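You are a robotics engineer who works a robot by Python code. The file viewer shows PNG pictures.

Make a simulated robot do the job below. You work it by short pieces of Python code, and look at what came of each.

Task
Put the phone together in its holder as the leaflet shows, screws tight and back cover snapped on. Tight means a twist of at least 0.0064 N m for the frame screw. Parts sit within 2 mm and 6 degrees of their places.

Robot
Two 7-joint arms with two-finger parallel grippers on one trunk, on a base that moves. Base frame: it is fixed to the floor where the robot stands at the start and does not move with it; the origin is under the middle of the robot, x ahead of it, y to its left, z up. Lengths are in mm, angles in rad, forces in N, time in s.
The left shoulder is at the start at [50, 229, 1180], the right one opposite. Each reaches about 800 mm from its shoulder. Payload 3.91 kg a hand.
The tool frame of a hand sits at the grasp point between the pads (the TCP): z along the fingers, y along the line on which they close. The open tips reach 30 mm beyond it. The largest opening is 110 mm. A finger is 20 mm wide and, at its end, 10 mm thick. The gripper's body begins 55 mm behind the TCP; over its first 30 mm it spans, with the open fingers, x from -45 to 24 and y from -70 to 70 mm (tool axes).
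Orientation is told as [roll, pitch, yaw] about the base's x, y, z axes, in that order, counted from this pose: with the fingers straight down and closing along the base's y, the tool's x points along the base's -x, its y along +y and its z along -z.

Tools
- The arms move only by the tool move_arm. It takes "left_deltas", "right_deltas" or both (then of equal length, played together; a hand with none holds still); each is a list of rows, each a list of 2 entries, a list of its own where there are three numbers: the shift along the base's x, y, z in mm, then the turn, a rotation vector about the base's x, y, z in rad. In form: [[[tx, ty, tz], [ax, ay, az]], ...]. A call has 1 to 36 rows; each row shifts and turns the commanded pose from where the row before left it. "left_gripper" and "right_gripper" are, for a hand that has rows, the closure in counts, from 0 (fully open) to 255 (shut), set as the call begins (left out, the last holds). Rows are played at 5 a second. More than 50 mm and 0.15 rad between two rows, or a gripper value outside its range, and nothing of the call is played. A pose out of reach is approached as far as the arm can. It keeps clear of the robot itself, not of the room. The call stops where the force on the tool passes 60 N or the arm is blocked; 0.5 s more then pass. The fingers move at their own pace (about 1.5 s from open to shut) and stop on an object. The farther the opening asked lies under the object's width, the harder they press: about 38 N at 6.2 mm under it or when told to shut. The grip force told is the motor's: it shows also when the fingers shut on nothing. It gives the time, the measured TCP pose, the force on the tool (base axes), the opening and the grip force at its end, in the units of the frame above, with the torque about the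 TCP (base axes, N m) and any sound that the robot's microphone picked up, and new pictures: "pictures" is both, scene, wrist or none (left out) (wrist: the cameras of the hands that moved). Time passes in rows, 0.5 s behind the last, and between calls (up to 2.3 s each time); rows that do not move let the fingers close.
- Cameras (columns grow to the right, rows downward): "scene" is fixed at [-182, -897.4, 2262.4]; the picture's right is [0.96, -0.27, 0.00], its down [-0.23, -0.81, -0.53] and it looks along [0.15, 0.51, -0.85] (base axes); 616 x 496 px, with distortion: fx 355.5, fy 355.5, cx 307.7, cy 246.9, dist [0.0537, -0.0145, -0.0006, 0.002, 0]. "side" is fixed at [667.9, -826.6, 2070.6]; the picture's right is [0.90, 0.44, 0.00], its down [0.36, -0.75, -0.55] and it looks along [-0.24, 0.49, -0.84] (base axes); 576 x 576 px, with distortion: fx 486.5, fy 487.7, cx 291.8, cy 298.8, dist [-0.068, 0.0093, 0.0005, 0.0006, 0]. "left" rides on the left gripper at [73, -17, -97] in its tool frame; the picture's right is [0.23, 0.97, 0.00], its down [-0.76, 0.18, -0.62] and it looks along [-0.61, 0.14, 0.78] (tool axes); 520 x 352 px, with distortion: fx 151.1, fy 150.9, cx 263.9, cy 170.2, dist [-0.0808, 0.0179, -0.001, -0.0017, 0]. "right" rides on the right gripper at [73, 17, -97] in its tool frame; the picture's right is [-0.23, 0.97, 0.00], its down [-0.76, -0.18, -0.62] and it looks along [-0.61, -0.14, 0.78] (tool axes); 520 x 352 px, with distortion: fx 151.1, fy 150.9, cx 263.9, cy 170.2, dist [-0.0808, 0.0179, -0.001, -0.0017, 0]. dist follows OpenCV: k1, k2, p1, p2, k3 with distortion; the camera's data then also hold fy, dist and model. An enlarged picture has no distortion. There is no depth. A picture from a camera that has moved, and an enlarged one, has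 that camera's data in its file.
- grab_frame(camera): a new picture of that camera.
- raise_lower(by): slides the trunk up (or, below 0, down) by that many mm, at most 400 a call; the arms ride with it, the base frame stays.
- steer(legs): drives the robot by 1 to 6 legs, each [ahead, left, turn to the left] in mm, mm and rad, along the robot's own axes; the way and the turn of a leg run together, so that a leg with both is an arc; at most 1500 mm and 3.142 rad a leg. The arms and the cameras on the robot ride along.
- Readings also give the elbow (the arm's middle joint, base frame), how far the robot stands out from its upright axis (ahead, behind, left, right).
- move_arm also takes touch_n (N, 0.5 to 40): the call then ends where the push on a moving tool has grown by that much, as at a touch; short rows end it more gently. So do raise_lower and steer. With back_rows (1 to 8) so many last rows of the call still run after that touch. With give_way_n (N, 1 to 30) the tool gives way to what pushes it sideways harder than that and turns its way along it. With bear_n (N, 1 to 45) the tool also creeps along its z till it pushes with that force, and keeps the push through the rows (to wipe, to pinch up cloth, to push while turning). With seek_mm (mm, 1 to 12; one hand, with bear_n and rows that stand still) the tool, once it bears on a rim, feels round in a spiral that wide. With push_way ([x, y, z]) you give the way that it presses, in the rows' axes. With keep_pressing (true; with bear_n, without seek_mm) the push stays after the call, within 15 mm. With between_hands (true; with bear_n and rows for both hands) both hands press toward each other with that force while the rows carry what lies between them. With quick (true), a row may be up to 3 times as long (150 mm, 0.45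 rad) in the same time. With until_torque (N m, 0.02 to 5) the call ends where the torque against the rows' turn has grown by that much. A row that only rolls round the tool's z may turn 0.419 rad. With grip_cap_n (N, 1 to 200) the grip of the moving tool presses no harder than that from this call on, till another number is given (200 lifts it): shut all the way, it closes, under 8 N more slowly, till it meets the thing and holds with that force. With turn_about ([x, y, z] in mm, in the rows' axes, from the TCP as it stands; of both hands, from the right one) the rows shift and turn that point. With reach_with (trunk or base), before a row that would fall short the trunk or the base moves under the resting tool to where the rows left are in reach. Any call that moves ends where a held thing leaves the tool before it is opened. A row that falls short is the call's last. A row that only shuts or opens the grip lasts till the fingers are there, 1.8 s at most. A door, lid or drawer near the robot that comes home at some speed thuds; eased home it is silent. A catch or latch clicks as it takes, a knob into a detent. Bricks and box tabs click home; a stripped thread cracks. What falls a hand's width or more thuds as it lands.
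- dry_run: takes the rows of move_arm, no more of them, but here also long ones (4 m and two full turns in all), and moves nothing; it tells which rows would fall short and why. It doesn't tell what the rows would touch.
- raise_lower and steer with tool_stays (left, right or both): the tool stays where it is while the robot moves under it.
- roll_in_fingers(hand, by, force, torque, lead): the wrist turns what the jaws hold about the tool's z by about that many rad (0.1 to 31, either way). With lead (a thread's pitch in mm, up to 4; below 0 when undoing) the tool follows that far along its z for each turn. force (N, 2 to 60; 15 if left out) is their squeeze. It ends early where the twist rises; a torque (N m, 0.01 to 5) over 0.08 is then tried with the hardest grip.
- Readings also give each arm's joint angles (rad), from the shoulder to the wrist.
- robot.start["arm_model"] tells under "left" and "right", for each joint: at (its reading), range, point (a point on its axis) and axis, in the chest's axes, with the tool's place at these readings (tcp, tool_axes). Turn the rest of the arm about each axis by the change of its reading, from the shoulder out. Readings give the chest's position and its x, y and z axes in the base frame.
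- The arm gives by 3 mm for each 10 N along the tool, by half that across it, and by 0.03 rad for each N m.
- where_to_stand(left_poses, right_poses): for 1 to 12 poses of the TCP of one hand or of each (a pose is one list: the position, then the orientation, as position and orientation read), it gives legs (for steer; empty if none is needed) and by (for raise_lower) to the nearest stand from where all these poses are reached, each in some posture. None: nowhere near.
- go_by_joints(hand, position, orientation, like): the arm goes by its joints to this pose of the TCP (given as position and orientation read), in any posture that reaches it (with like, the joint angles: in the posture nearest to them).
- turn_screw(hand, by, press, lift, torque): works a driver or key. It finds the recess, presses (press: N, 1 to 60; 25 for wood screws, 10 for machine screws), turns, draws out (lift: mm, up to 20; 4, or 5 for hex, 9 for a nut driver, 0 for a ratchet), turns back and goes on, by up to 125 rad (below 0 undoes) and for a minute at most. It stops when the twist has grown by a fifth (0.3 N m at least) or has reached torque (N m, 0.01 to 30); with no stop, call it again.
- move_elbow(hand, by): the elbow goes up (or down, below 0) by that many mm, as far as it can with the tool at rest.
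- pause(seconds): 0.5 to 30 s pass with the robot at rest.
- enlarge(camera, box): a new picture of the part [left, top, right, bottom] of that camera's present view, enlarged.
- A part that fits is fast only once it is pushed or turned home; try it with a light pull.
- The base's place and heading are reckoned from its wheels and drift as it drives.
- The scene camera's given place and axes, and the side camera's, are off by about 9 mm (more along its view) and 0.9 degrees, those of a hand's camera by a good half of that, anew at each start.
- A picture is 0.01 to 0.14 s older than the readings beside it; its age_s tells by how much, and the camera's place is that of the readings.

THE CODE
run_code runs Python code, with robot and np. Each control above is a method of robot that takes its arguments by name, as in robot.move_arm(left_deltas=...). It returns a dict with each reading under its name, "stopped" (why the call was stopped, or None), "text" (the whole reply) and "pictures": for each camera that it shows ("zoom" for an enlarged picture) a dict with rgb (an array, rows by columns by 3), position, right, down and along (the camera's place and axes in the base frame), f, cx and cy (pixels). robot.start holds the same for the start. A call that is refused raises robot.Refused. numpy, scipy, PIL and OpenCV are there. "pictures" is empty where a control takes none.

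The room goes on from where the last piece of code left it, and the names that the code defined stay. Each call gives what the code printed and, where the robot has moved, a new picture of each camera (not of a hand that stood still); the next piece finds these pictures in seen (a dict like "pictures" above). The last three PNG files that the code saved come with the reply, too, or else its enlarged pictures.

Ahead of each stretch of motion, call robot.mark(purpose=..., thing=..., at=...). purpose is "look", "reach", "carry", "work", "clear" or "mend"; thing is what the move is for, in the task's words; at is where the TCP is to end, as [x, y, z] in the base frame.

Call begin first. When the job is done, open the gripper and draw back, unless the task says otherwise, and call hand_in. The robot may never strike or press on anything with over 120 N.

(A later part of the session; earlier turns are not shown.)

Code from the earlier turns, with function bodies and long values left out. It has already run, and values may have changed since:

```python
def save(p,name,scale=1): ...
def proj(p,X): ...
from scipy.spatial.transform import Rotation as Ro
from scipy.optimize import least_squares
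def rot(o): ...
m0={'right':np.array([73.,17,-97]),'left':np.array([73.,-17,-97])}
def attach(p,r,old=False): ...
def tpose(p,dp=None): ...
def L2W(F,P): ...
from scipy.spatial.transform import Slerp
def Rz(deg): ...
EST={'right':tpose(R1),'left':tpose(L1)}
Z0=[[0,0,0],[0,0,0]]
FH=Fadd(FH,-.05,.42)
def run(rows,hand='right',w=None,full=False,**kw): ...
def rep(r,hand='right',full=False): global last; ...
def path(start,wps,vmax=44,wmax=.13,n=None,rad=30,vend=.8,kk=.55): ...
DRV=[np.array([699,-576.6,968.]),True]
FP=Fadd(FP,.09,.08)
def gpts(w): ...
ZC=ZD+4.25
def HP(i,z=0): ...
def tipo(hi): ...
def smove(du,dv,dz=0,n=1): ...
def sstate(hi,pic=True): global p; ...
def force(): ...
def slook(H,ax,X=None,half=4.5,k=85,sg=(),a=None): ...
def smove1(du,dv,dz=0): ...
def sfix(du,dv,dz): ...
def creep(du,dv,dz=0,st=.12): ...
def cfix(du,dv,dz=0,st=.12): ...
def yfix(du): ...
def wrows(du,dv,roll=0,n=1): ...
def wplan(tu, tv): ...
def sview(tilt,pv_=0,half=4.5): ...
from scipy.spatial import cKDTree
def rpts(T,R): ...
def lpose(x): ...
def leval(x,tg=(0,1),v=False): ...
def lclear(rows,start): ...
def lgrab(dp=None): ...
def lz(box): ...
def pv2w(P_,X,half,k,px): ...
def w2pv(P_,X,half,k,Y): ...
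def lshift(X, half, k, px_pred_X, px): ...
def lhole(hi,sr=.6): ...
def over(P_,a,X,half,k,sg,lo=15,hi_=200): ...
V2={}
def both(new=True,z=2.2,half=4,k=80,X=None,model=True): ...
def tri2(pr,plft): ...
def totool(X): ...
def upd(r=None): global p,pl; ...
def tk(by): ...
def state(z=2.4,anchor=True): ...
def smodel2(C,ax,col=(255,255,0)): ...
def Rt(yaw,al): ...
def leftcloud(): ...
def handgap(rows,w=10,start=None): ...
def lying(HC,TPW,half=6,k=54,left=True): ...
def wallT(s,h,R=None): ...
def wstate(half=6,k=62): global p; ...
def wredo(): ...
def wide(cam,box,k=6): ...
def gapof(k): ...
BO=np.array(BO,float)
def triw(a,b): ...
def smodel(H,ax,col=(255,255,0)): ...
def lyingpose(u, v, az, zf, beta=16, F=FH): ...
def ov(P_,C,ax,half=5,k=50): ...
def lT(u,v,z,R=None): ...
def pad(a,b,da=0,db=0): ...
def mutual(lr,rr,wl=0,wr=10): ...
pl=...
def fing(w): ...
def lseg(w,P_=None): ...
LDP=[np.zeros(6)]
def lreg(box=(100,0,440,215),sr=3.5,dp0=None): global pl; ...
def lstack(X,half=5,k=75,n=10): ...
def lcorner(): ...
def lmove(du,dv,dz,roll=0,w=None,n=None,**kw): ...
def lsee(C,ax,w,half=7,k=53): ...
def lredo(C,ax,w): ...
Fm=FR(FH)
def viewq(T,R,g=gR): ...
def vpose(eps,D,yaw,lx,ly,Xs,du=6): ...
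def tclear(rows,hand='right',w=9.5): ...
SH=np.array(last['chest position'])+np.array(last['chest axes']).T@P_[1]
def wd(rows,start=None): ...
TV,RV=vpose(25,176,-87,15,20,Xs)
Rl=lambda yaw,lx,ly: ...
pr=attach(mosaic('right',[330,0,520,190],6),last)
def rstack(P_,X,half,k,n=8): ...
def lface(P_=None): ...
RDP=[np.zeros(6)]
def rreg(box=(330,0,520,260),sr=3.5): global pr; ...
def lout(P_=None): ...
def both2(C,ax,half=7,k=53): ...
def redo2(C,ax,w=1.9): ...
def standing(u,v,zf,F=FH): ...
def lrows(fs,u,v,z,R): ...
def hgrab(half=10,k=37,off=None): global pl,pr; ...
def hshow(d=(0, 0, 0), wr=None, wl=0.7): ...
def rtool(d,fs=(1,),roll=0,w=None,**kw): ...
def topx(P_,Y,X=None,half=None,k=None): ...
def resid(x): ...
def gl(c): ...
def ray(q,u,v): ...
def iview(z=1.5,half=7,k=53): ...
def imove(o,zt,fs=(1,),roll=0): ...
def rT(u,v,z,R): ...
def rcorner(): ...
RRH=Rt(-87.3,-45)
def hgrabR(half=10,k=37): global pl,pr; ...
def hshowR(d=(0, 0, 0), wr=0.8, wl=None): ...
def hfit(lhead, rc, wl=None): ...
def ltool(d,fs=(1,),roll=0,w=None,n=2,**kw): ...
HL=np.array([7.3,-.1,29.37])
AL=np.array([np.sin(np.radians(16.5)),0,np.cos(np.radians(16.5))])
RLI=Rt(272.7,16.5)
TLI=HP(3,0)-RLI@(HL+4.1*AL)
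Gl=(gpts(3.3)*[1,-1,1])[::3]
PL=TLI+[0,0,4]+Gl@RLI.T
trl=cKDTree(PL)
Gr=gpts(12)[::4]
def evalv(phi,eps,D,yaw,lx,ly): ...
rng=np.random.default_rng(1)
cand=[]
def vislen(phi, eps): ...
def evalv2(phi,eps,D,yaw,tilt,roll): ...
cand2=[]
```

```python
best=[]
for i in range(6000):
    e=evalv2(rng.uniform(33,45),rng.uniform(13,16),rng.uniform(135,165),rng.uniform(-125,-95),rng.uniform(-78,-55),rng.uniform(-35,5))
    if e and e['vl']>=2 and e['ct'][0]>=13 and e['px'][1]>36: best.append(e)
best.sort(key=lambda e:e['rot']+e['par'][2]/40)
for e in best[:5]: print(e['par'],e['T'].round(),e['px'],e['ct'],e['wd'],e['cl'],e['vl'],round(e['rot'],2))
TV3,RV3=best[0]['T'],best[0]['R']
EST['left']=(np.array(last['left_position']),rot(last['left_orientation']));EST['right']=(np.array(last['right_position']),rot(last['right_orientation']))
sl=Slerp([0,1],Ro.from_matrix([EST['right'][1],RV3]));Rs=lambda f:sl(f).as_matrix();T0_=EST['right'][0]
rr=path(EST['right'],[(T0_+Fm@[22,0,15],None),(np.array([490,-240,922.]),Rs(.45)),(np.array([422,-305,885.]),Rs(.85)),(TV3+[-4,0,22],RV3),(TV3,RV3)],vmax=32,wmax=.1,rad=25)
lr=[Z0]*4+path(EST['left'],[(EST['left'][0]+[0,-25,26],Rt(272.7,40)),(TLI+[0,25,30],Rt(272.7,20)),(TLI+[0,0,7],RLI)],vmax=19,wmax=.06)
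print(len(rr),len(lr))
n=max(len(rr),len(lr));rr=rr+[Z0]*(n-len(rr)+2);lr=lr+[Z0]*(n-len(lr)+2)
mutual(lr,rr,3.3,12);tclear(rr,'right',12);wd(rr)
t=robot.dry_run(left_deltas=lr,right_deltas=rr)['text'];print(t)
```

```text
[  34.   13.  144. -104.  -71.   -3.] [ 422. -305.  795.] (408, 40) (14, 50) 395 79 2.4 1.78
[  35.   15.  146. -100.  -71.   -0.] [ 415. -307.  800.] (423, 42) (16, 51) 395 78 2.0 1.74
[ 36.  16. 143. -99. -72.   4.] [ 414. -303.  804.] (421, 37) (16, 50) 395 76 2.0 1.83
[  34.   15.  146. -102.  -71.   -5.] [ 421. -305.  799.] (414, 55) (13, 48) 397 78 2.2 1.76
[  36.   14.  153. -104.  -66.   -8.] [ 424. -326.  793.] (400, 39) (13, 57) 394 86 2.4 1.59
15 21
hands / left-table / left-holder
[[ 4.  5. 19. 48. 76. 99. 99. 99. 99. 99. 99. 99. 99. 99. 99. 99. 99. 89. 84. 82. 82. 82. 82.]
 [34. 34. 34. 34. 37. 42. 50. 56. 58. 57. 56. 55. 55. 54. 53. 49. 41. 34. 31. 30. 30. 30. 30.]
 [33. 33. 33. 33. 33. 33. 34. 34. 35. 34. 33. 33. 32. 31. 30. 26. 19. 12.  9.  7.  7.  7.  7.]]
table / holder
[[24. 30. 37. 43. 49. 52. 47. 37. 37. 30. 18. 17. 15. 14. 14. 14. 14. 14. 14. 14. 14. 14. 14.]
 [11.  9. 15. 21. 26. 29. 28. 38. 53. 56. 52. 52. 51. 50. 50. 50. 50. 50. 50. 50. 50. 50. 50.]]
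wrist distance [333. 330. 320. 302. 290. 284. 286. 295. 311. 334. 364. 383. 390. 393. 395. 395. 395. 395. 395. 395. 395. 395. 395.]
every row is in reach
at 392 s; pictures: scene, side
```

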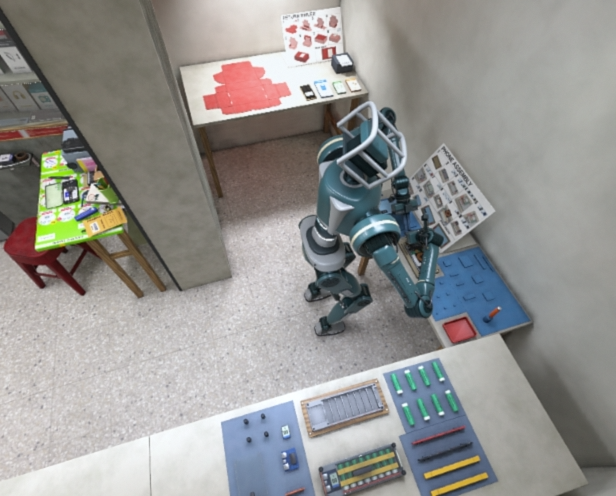

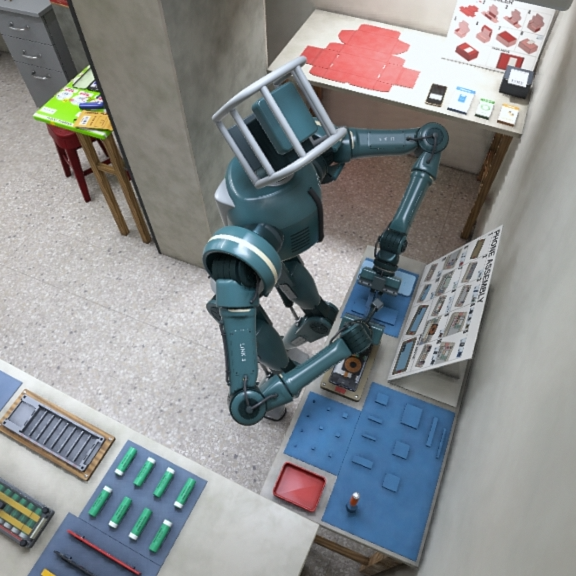

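```python
robot.mark(purpose='carry',thing='frame screw',at=(TLI+[0,0,7]).tolist())
r=run(rr,left_deltas=lr);print(last['left_position'],last['left_gripper_width'],last['left_grip_force'],last['left_joint angles'],last['right_joint angles'])
print(LDP,RDP)
lreg(box=(150,0,400,215));rreg(box=(290,0,520,150))
def ltip(): T_,R_=tpose(pl);o=Fm.T@(T_+R_@(HL+4.1*AL)-HP(3,0));print('tip vs hole',o);return o
def sqr(i=3): return [(L2W(FP,[[BO[i][0]+a,BO[i][1]+b,ZC] for a,b in((-1,-1),(1,-1),(1,1),(-1,1),(-1,-1))]),(0,255,255))]
def lgrab(z=1.5,half=7,k=53):
    X=HP(3,z);V2.update(X=X,half=half,k=k,ra=rstack(pr,X,half,k,6),la=lstack(X,half,k,6))
def lshow(w=3.3):
    X,half,k=V2['X'],V2['half'],V2['k'];T_,R_=tpose(pl);sg=smodel2(T_+R_@HL,R_@AL)+sqr()+lseg(w)
    save(np.vstack([over(pr,V2['ra'],X,half,k,sg,12,200),over(pl,V2['la'],X,half,k,sg,12,200)]),'a.png')
o=ltip();lgrab(5,10,37);lshow()
```

```text
t 396.4 pos [420.8, -306.0, 794.5] F [0.28, 0.12, 0.02] M [0.0, 0.03, 0.01] w 12.1 g 0.0
[531.9, -290.4, 904.9] 3.3 7.0 [1.642, -0.361, -1.925, 1.4, -1.503, 0.925, -2.916] [-0.016, 1.442, -1.21, 1.899, 0.115, 0.723, -2.89]
[array([ 0.33,  1.3 , -0.37, -0.  ,  0.  ,  0.  ])] [array([ 0.04, -0.17, -0.85,  0.  , -0.01,  0.  ])]
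few marks 2
right n 10 med 0.07 dp [-0.87  0.38 -0.27] [0.03 0.   0.01] TCP [ 420.04 -304.1   794.46]
tip vs hole [-0.21  0.38  8.48]
at 396 s; pictures: scene, right, left, side, a.png
```

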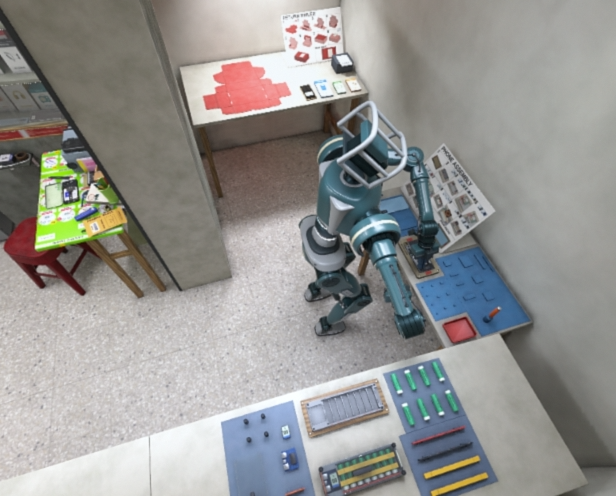

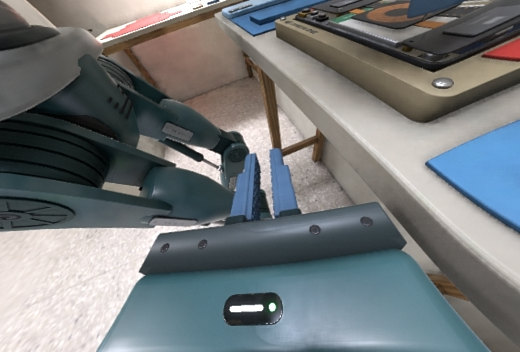

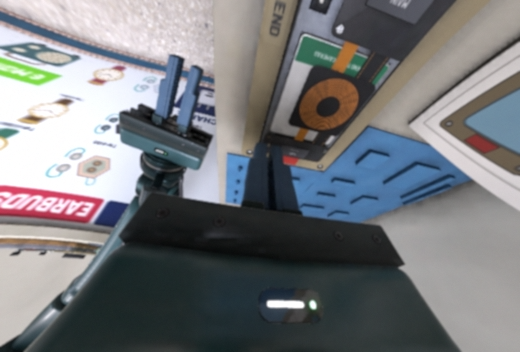

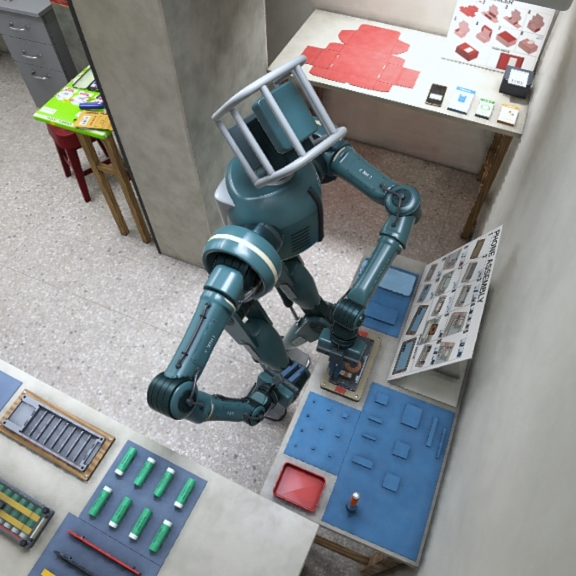

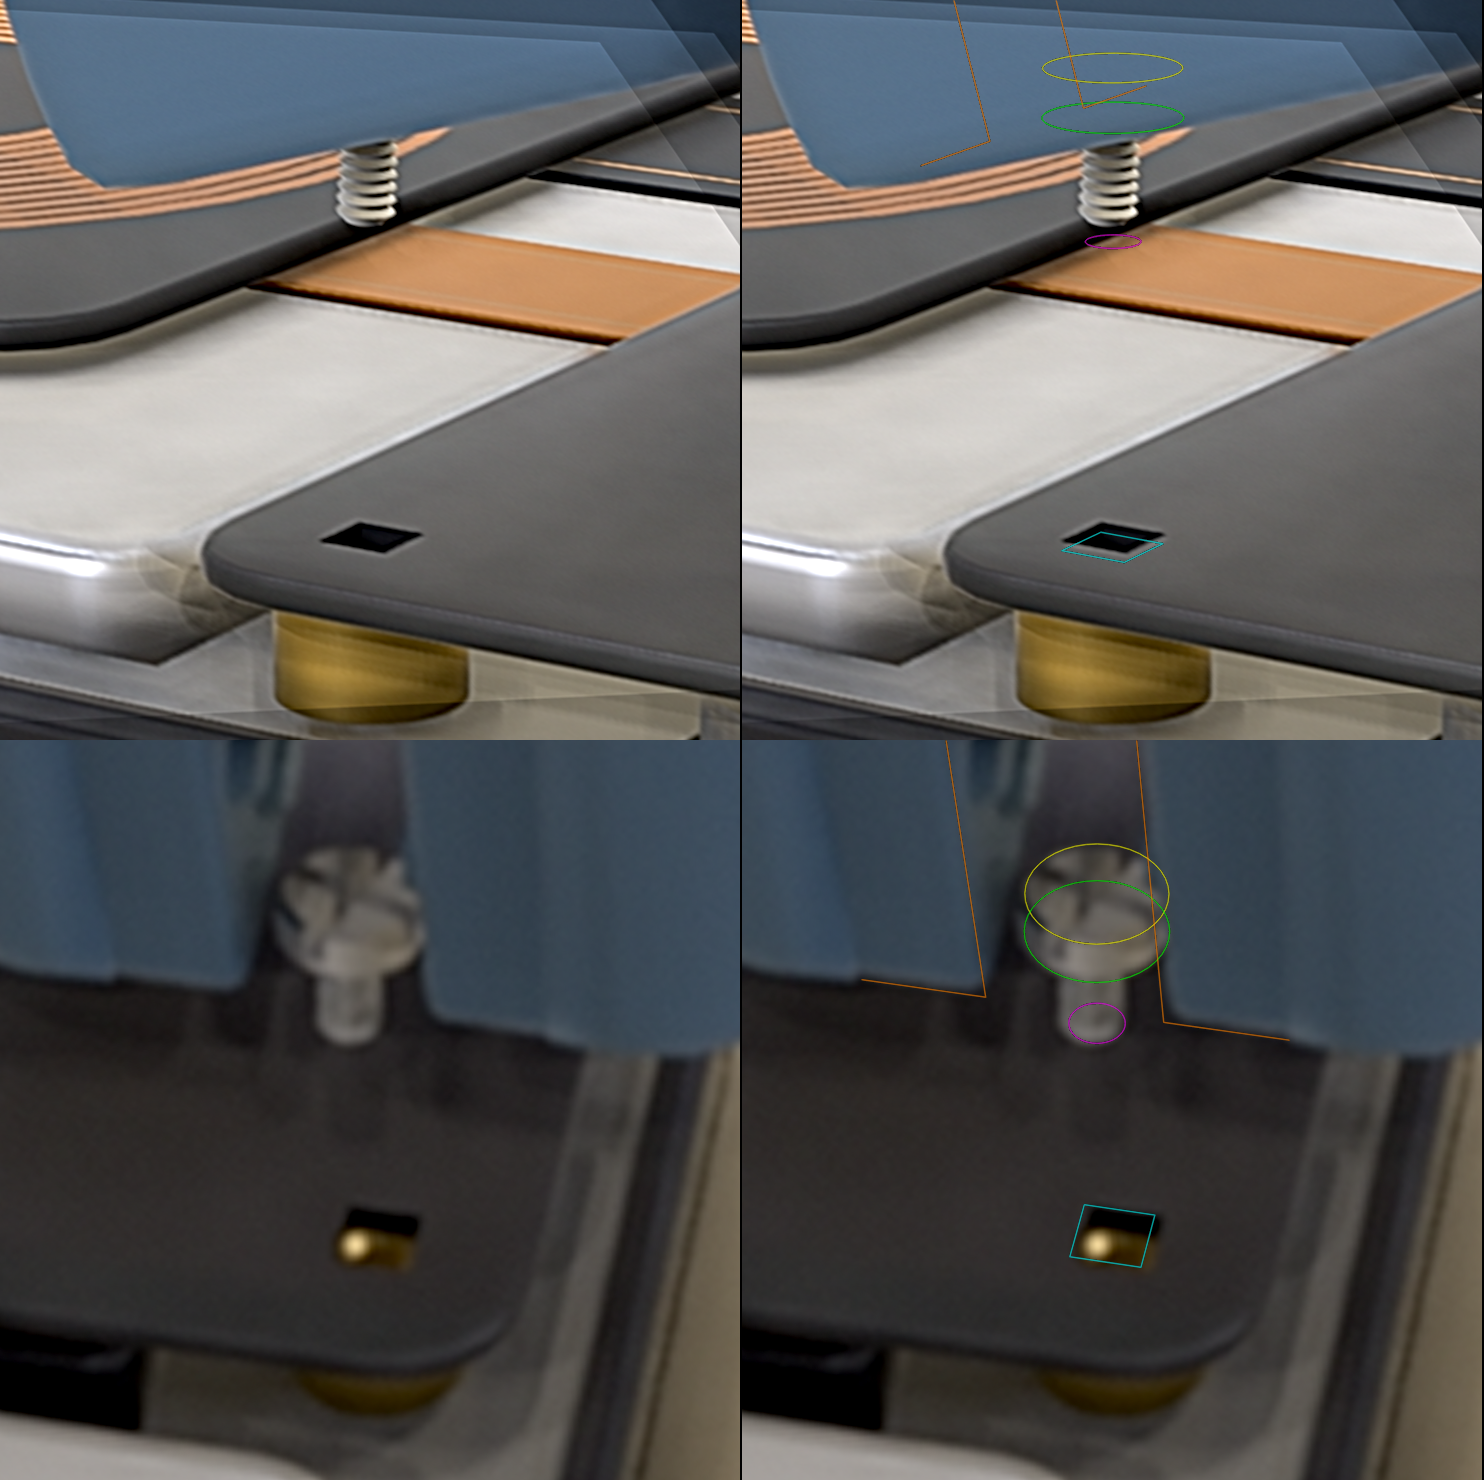

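```python
def tri2(rt,rh,lt,lh):
    H=HP(3,0)
    def f(o):
        Y=H+Fm@o;return np.r_[topx(pr,Y)-topx(pr,H)-(np.array(rt)-rh),topx(pl,Y)-topx(pl,H)-(np.array(lt)-lh)]
    s=least_squares(f,[0,0,3]);print('tip vs hole (u,v,z)',s.x,'res',s.fun);return s.x
o=tri2((366,217),(371,538),(349,285),(377,499))
```

```text
tip vs hole (u,v,z) [-0.55  0.64  8.81] res [ 0.15 -0.13  0.08  0.17]
at 396 s; pictures: none, as the robot has not moved
```

```python
def lstep(d,fs=(1,),roll=0,n=2,**kw):
    EST['left']=(np.array(last['left_position']),rot(last['left_orientation']));D=Fm@np.array(d,float);zz=EST['left'][1][:,2]
    return run([[(D*f).tolist(),(zz*roll*f).tolist()] for f in fs]+[Z0]*n,hand='left',**kw)
def lnew(z=1.5,half=6,k=62):
    global pl,pr
    dp=pl['dp'];pl=attach(dict(robot.grab_frame(camera='left')['pictures']['left'],cam='left'),last);pl['dp']=dp
    dp=pr['dp'];pr=attach(dict(robot.grab_frame(camera='right')['pictures']['right'],cam='right'),last);pr['dp']=dp
    ltip();lgrab(z,half,k);lshow()
robot.mark(purpose='carry',thing='frame screw',at=(TLI-[0,0,1.5]).tolist())
r=lstep([.55,-.64,-6.0],(.3,.35,.22,.13));lnew()
```

```text
t 397.7 pos [530.6, -290.5, 898.0] F [-0.33, -0.4, -0.21] M [0.01, -0.01, 0.0] w 3.3 g 7.4
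tip vs hole [-0.25 -1.11  1.4 ]
at 398 s; pictures: scene, left, side, a.png
```

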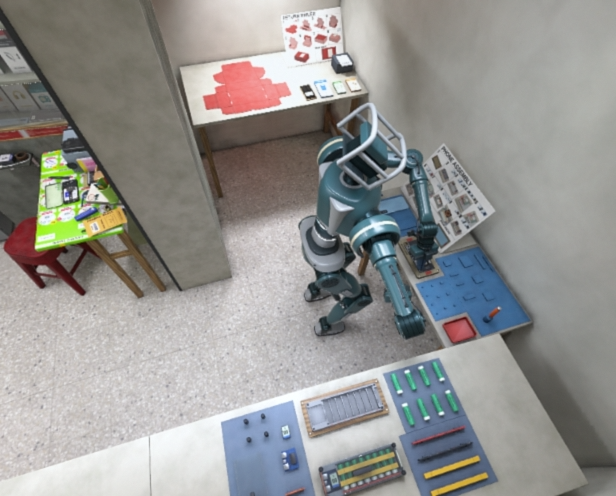

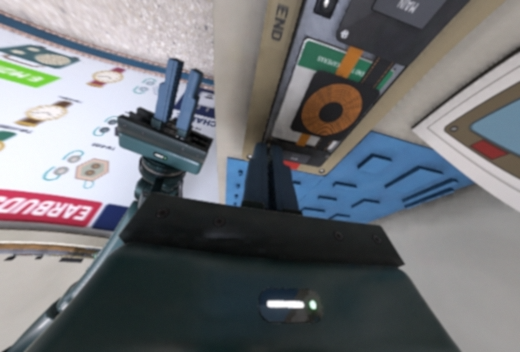

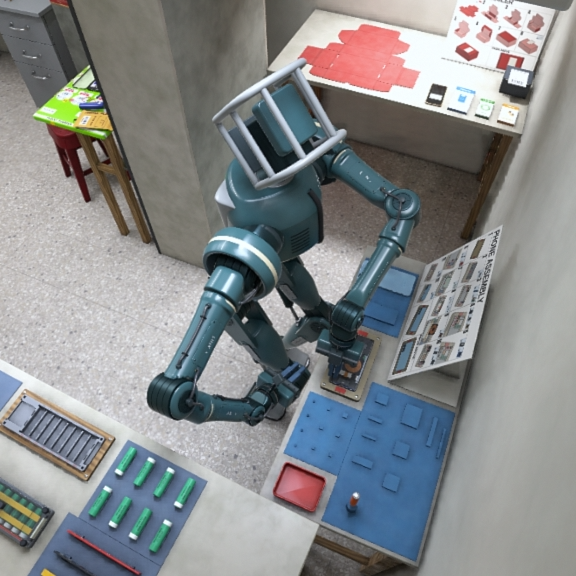

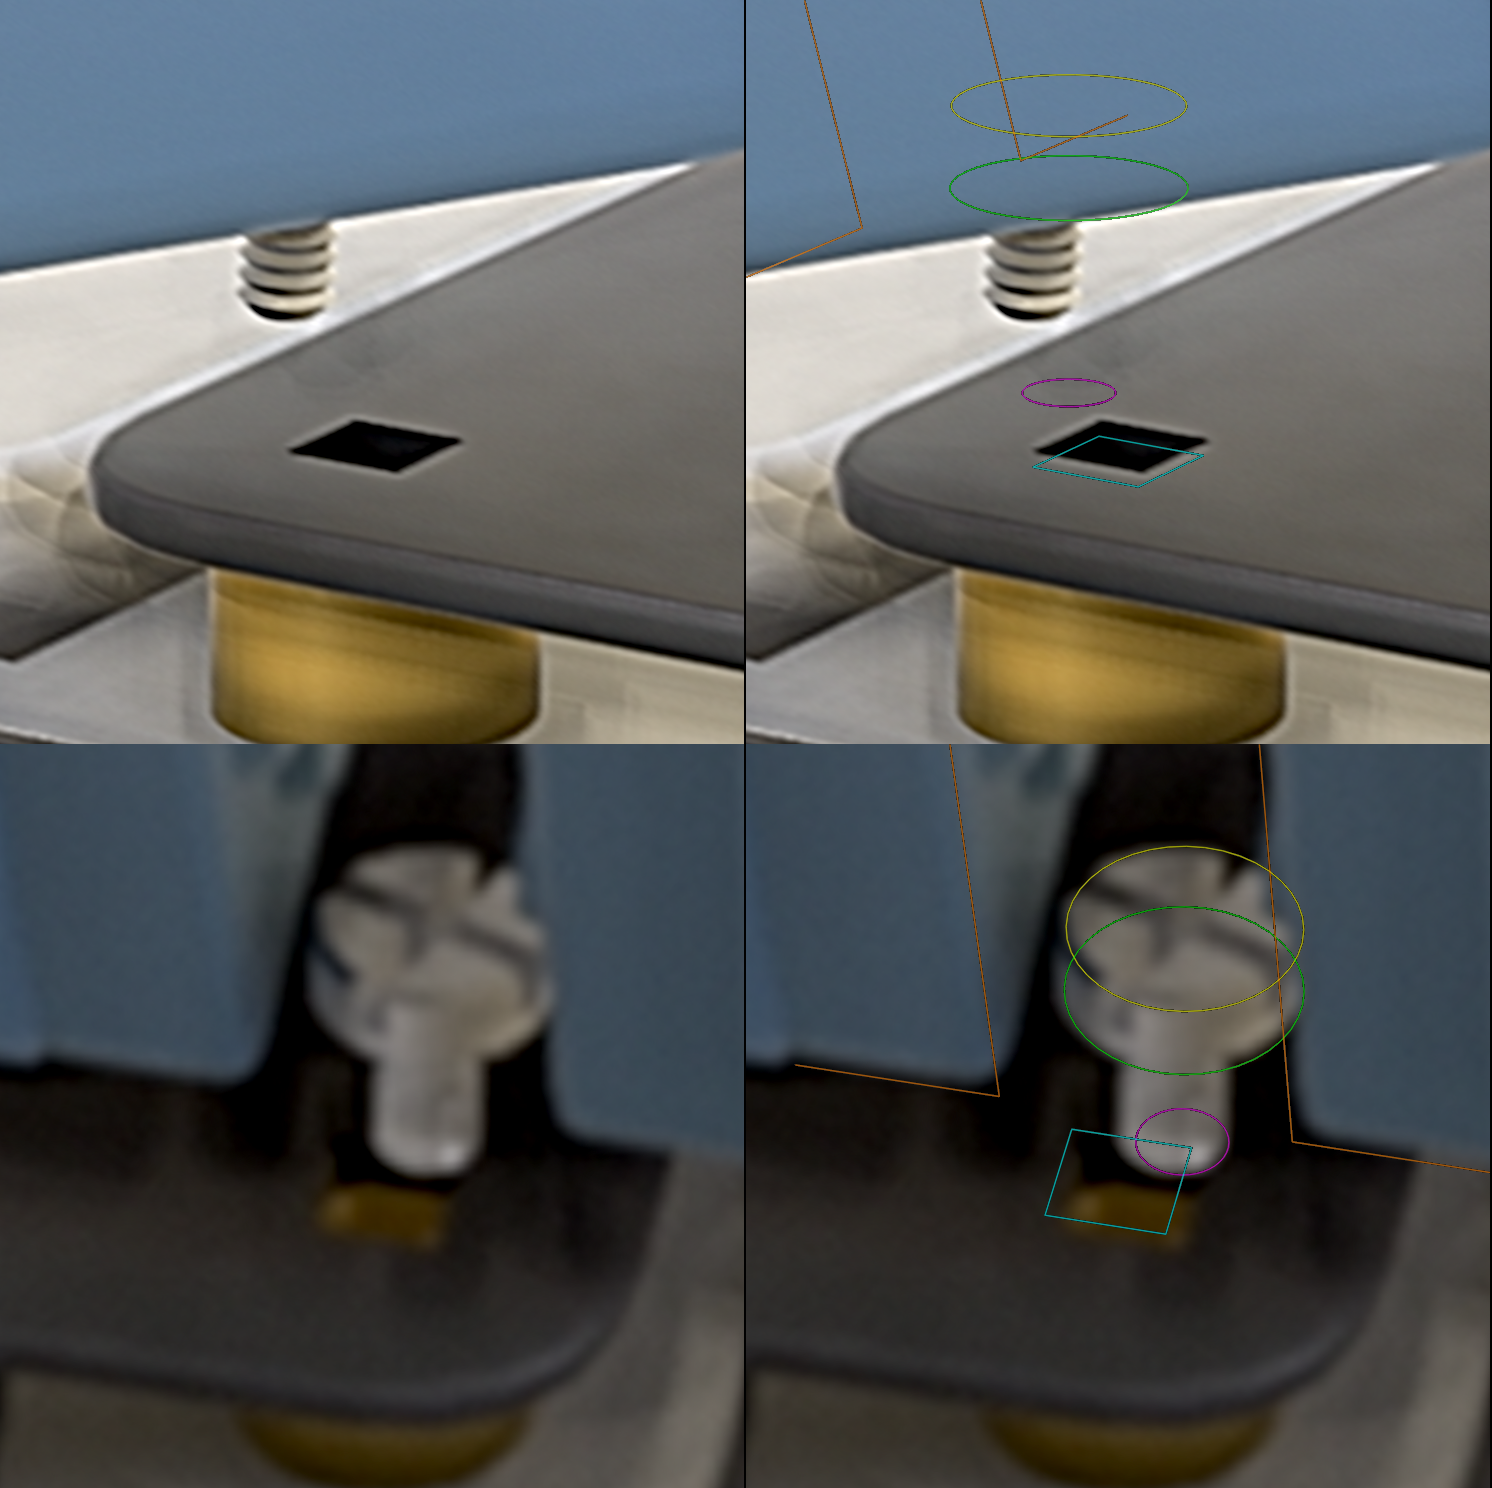

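```python
o=tri2((286,308),(376,446),(427,399),(392,450));print(last['left_joint angles'])
```

```text
tip vs hole (u,v,z) [-1.13 -0.84  2.4 ] res [ 2.83 -2.48  1.62  3.36]
[1.611, -0.354, -1.895, 1.4, -1.543, 0.967, -2.909]
at 398 s; pictures: none, as the robot has not moved
```

```python
r=lstep([1.05,.75,-.2],(.6,.4));lnew()
```

```text
t 398.6 pos [530.8, -291.0, 899.3] F [0.33, -0.42, -0.16] M [-0.02, -0.02, -0.02] w 3.3 g 6.8
tip vs hole [ 0.89 -0.52  2.15]
at 399 s; pictures: scene, side, a.png
```

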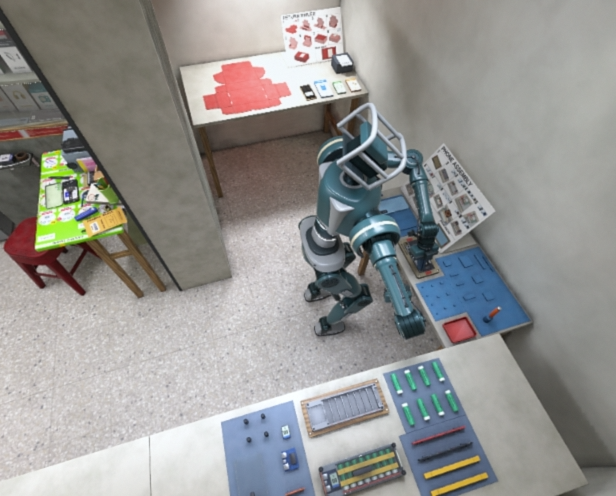

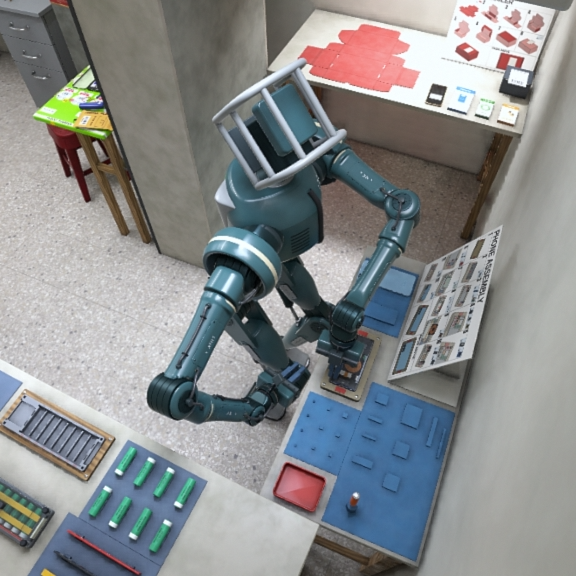

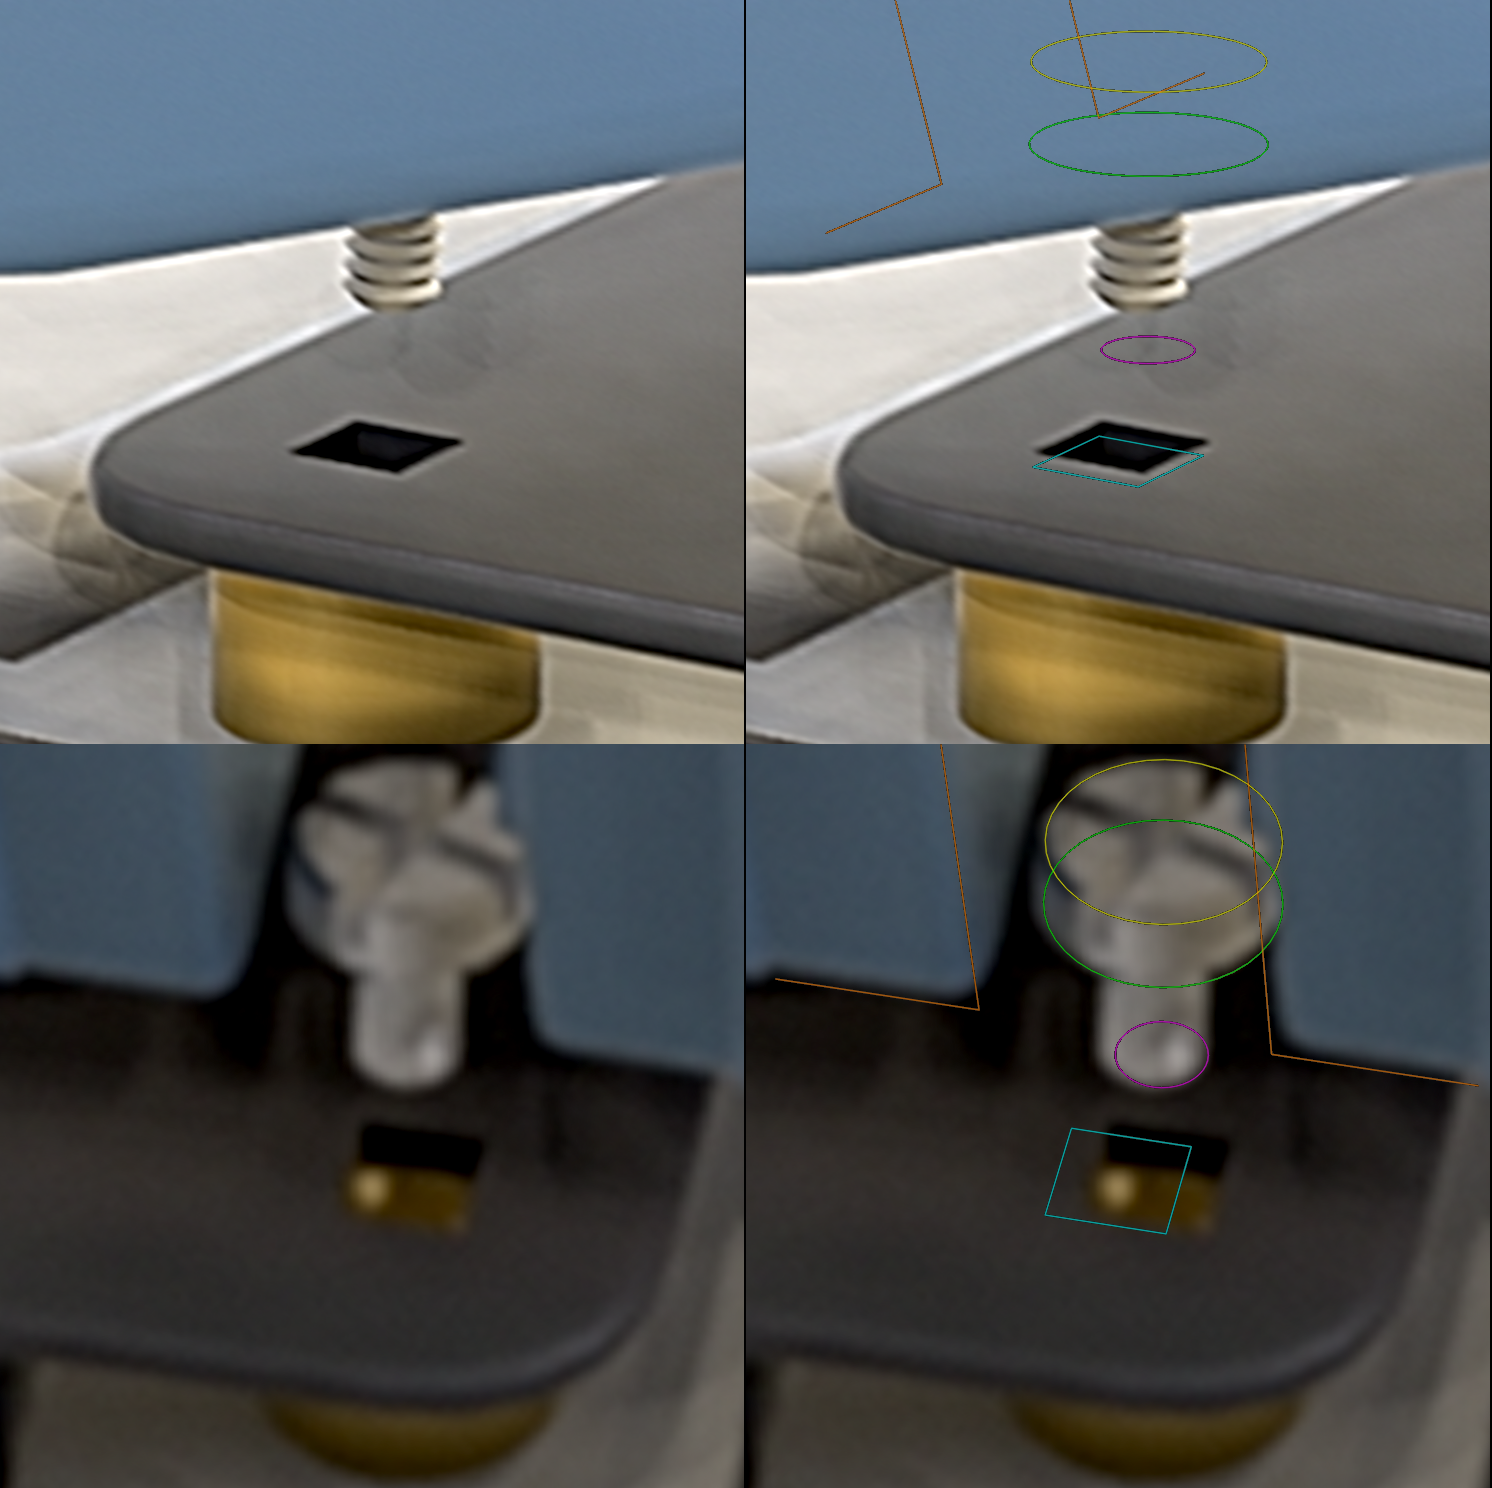

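```python
o=tri2((393,299),(376,447),(407,312),(414,434))
```

```text
tip vs hole (u,v,z) [0.25 0.16 2.51] res [ 1.26 -1.1   0.72  1.5 ]
at 399 s; pictures: none, as the robot has not moved
```

```python
r=tk(-1.9);print(last['left_force'],last['left_gripper_width'],last['left_grip_force']);lnew()
```

```text
t 399.2 pos [419.8, -304.3, 793.5] F [0.1, 0.5, -0.7] M [0.0, 0.01, 0.01] w 12.1 g 0.0
[0.2, 0.1, 0.1] 3.3 7.3
tip vs hole [ 0.73 -0.46 -0.28]
at 399 s; pictures: scene, side, a.png
```

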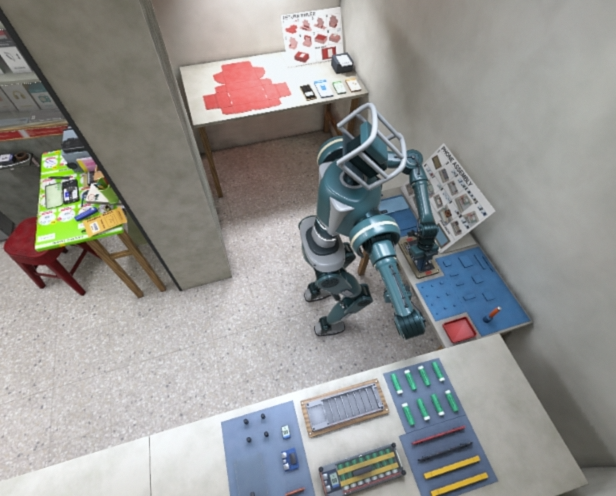

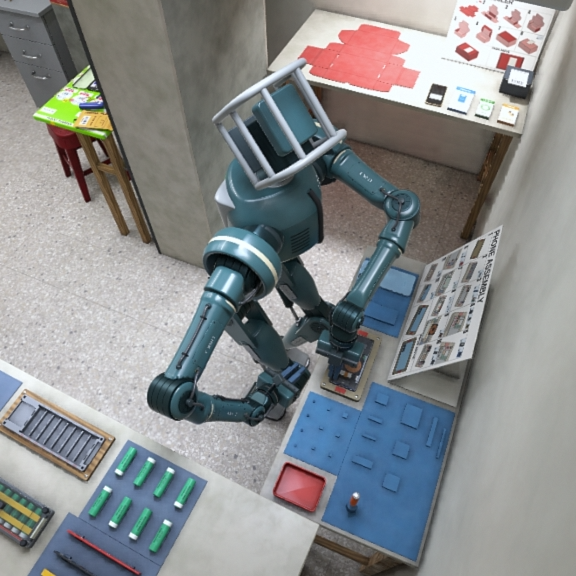

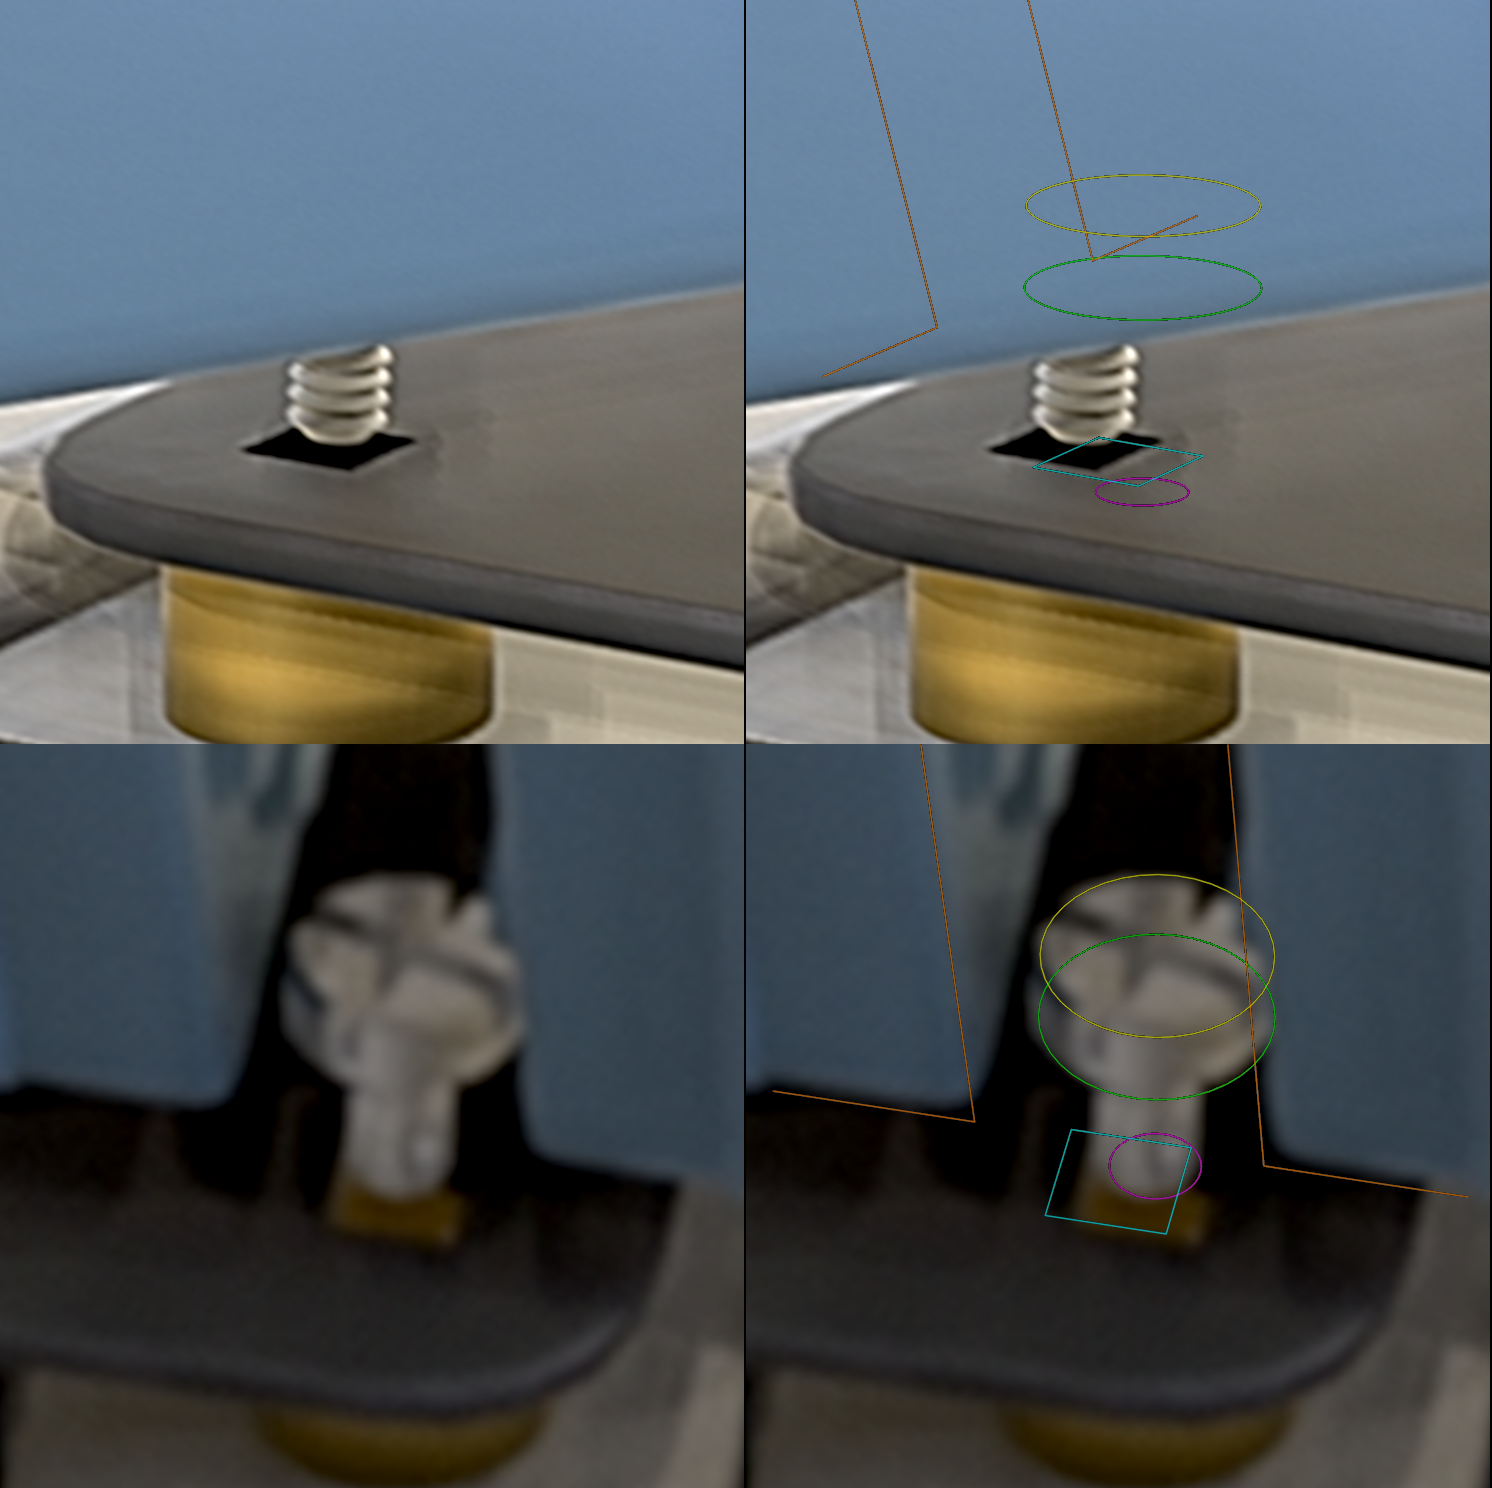

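```python
o=tri2((339,432),(329,445),(400,424),(400,453))
r=tk(-1.1);print(last['left_force'],last['left_gripper_width'],last['left_grip_force']);lnew()
```

```text
tip vs hole (u,v,z) [0.25 0.02 0.31] res [ 3.82 -3.35  2.19  4.62]
t 399.9 pos [420.0, -304.9, 791.1] F [0.1, 0.2, 0.2] M [-0.01, -0.02, 0.0] w 12.1 g 0.1
[0.3, 0.6, -0.8] 3.3 7.4
tip vs hole [ 0.23 -0.17 -0.9 ]
at 400 s; pictures: scene, side, a.png
```

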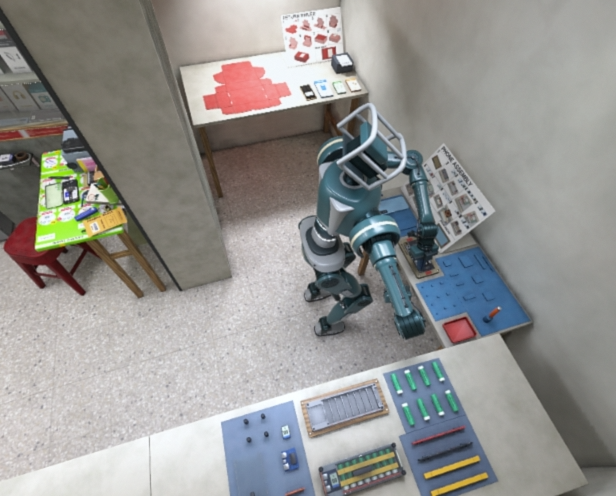

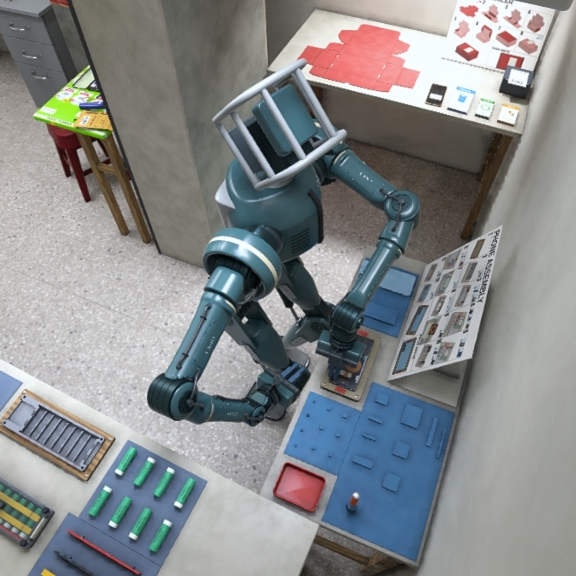

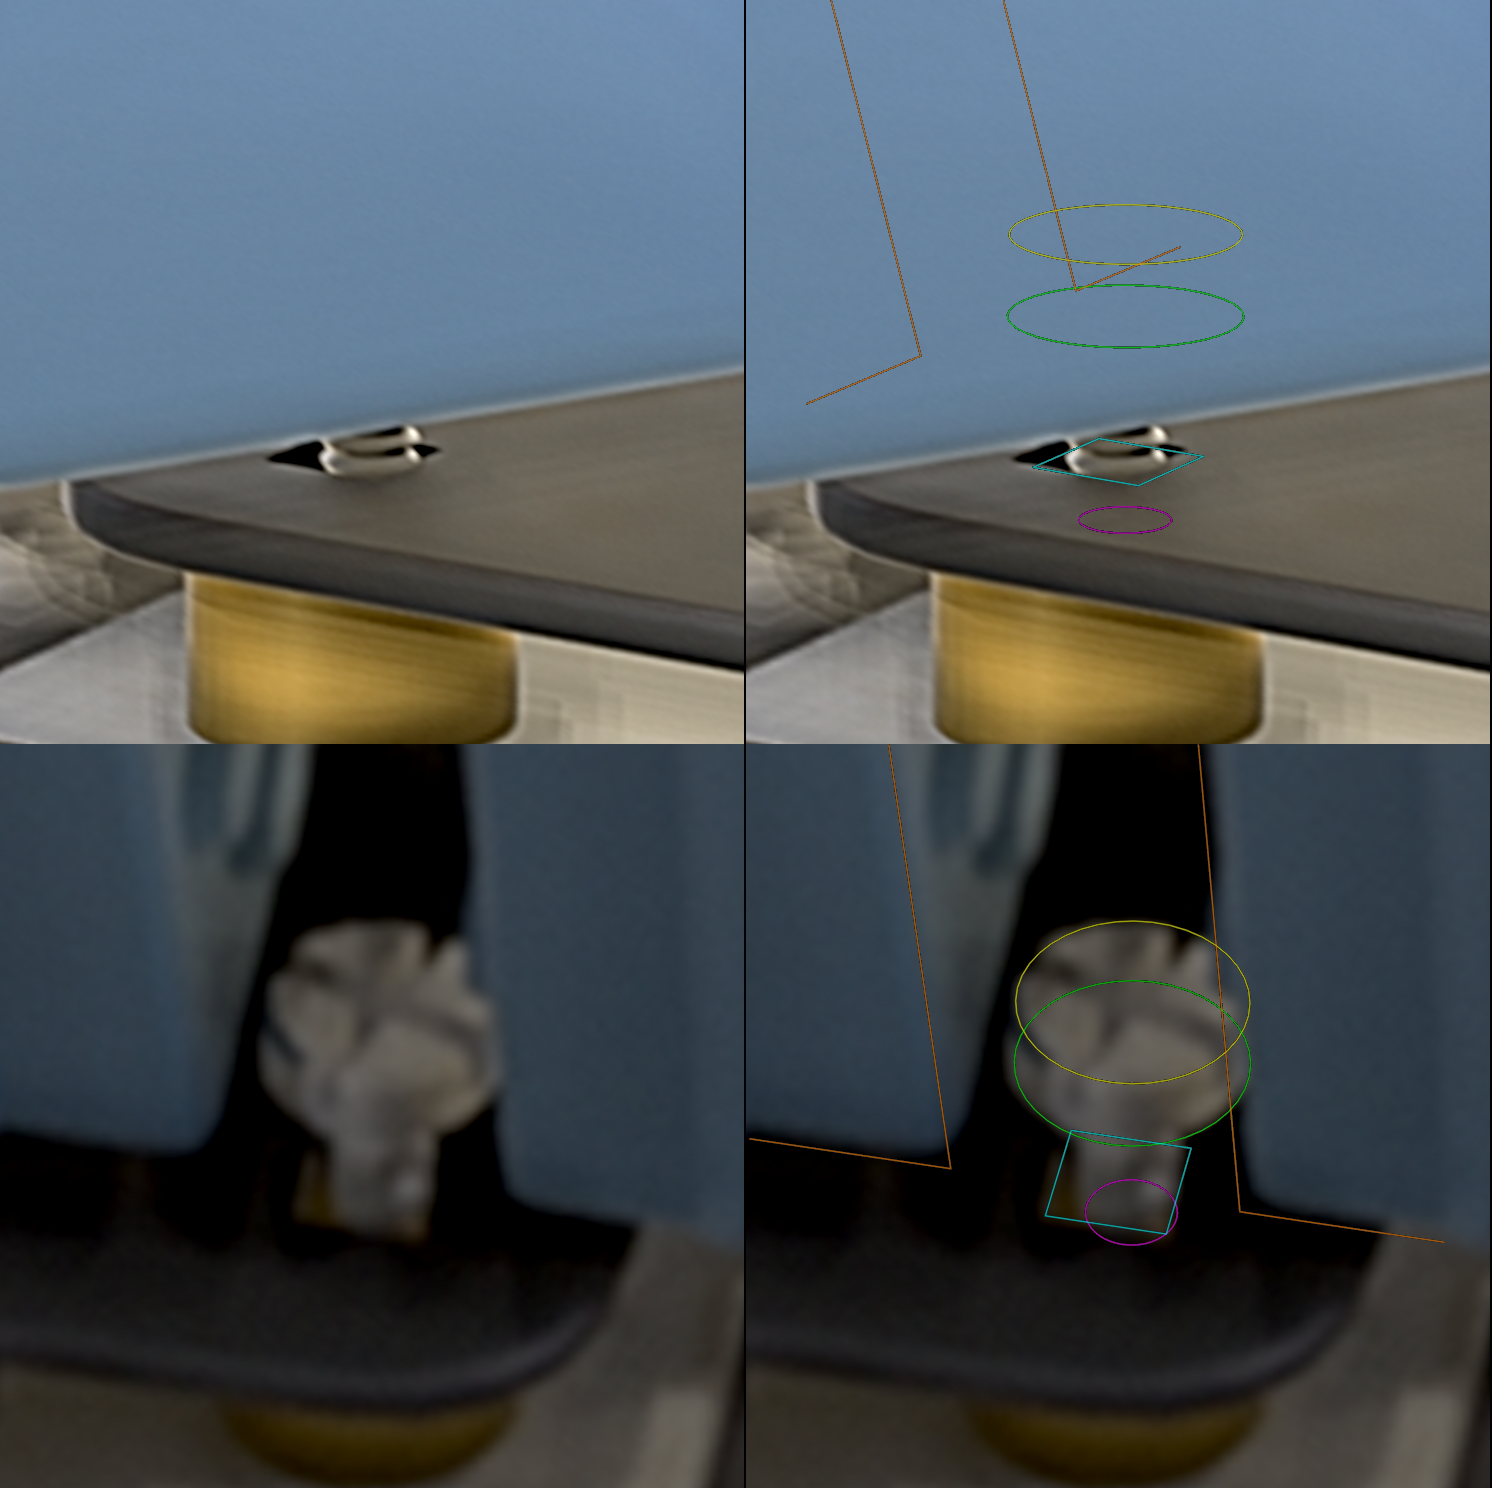

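```python
r=tk(-.8);print(last['left_force'],last['left_gripper_width'],last['left_grip_force'],last['text'][-200:]);lnew()
```

```text
t 400.6 pos [420.9, -304.2, 790.5] F [0.3, -0.3, 0.0] M [0.0, -0.03, 0.01] w 12.1 g 0.1
[-0.6, 0.4, 0.0] 3.3 7.1 116.0]
robot x, y, heading: [217.5, -61.5, 0.012]
stands out: [394.0, 295.0, 295.0, 595.0]
chest position: [216.8, -58.3, 1169.9]
chest axes: [[1.0, 0.0091, 0.0], [-0.0091, 1.0, 0.0], [0.0, 0.0, 1.0]]
tip vs hole [ 0.26 -0.47 -2.99]
at 401 s; pictures: scene, side, a.png
```

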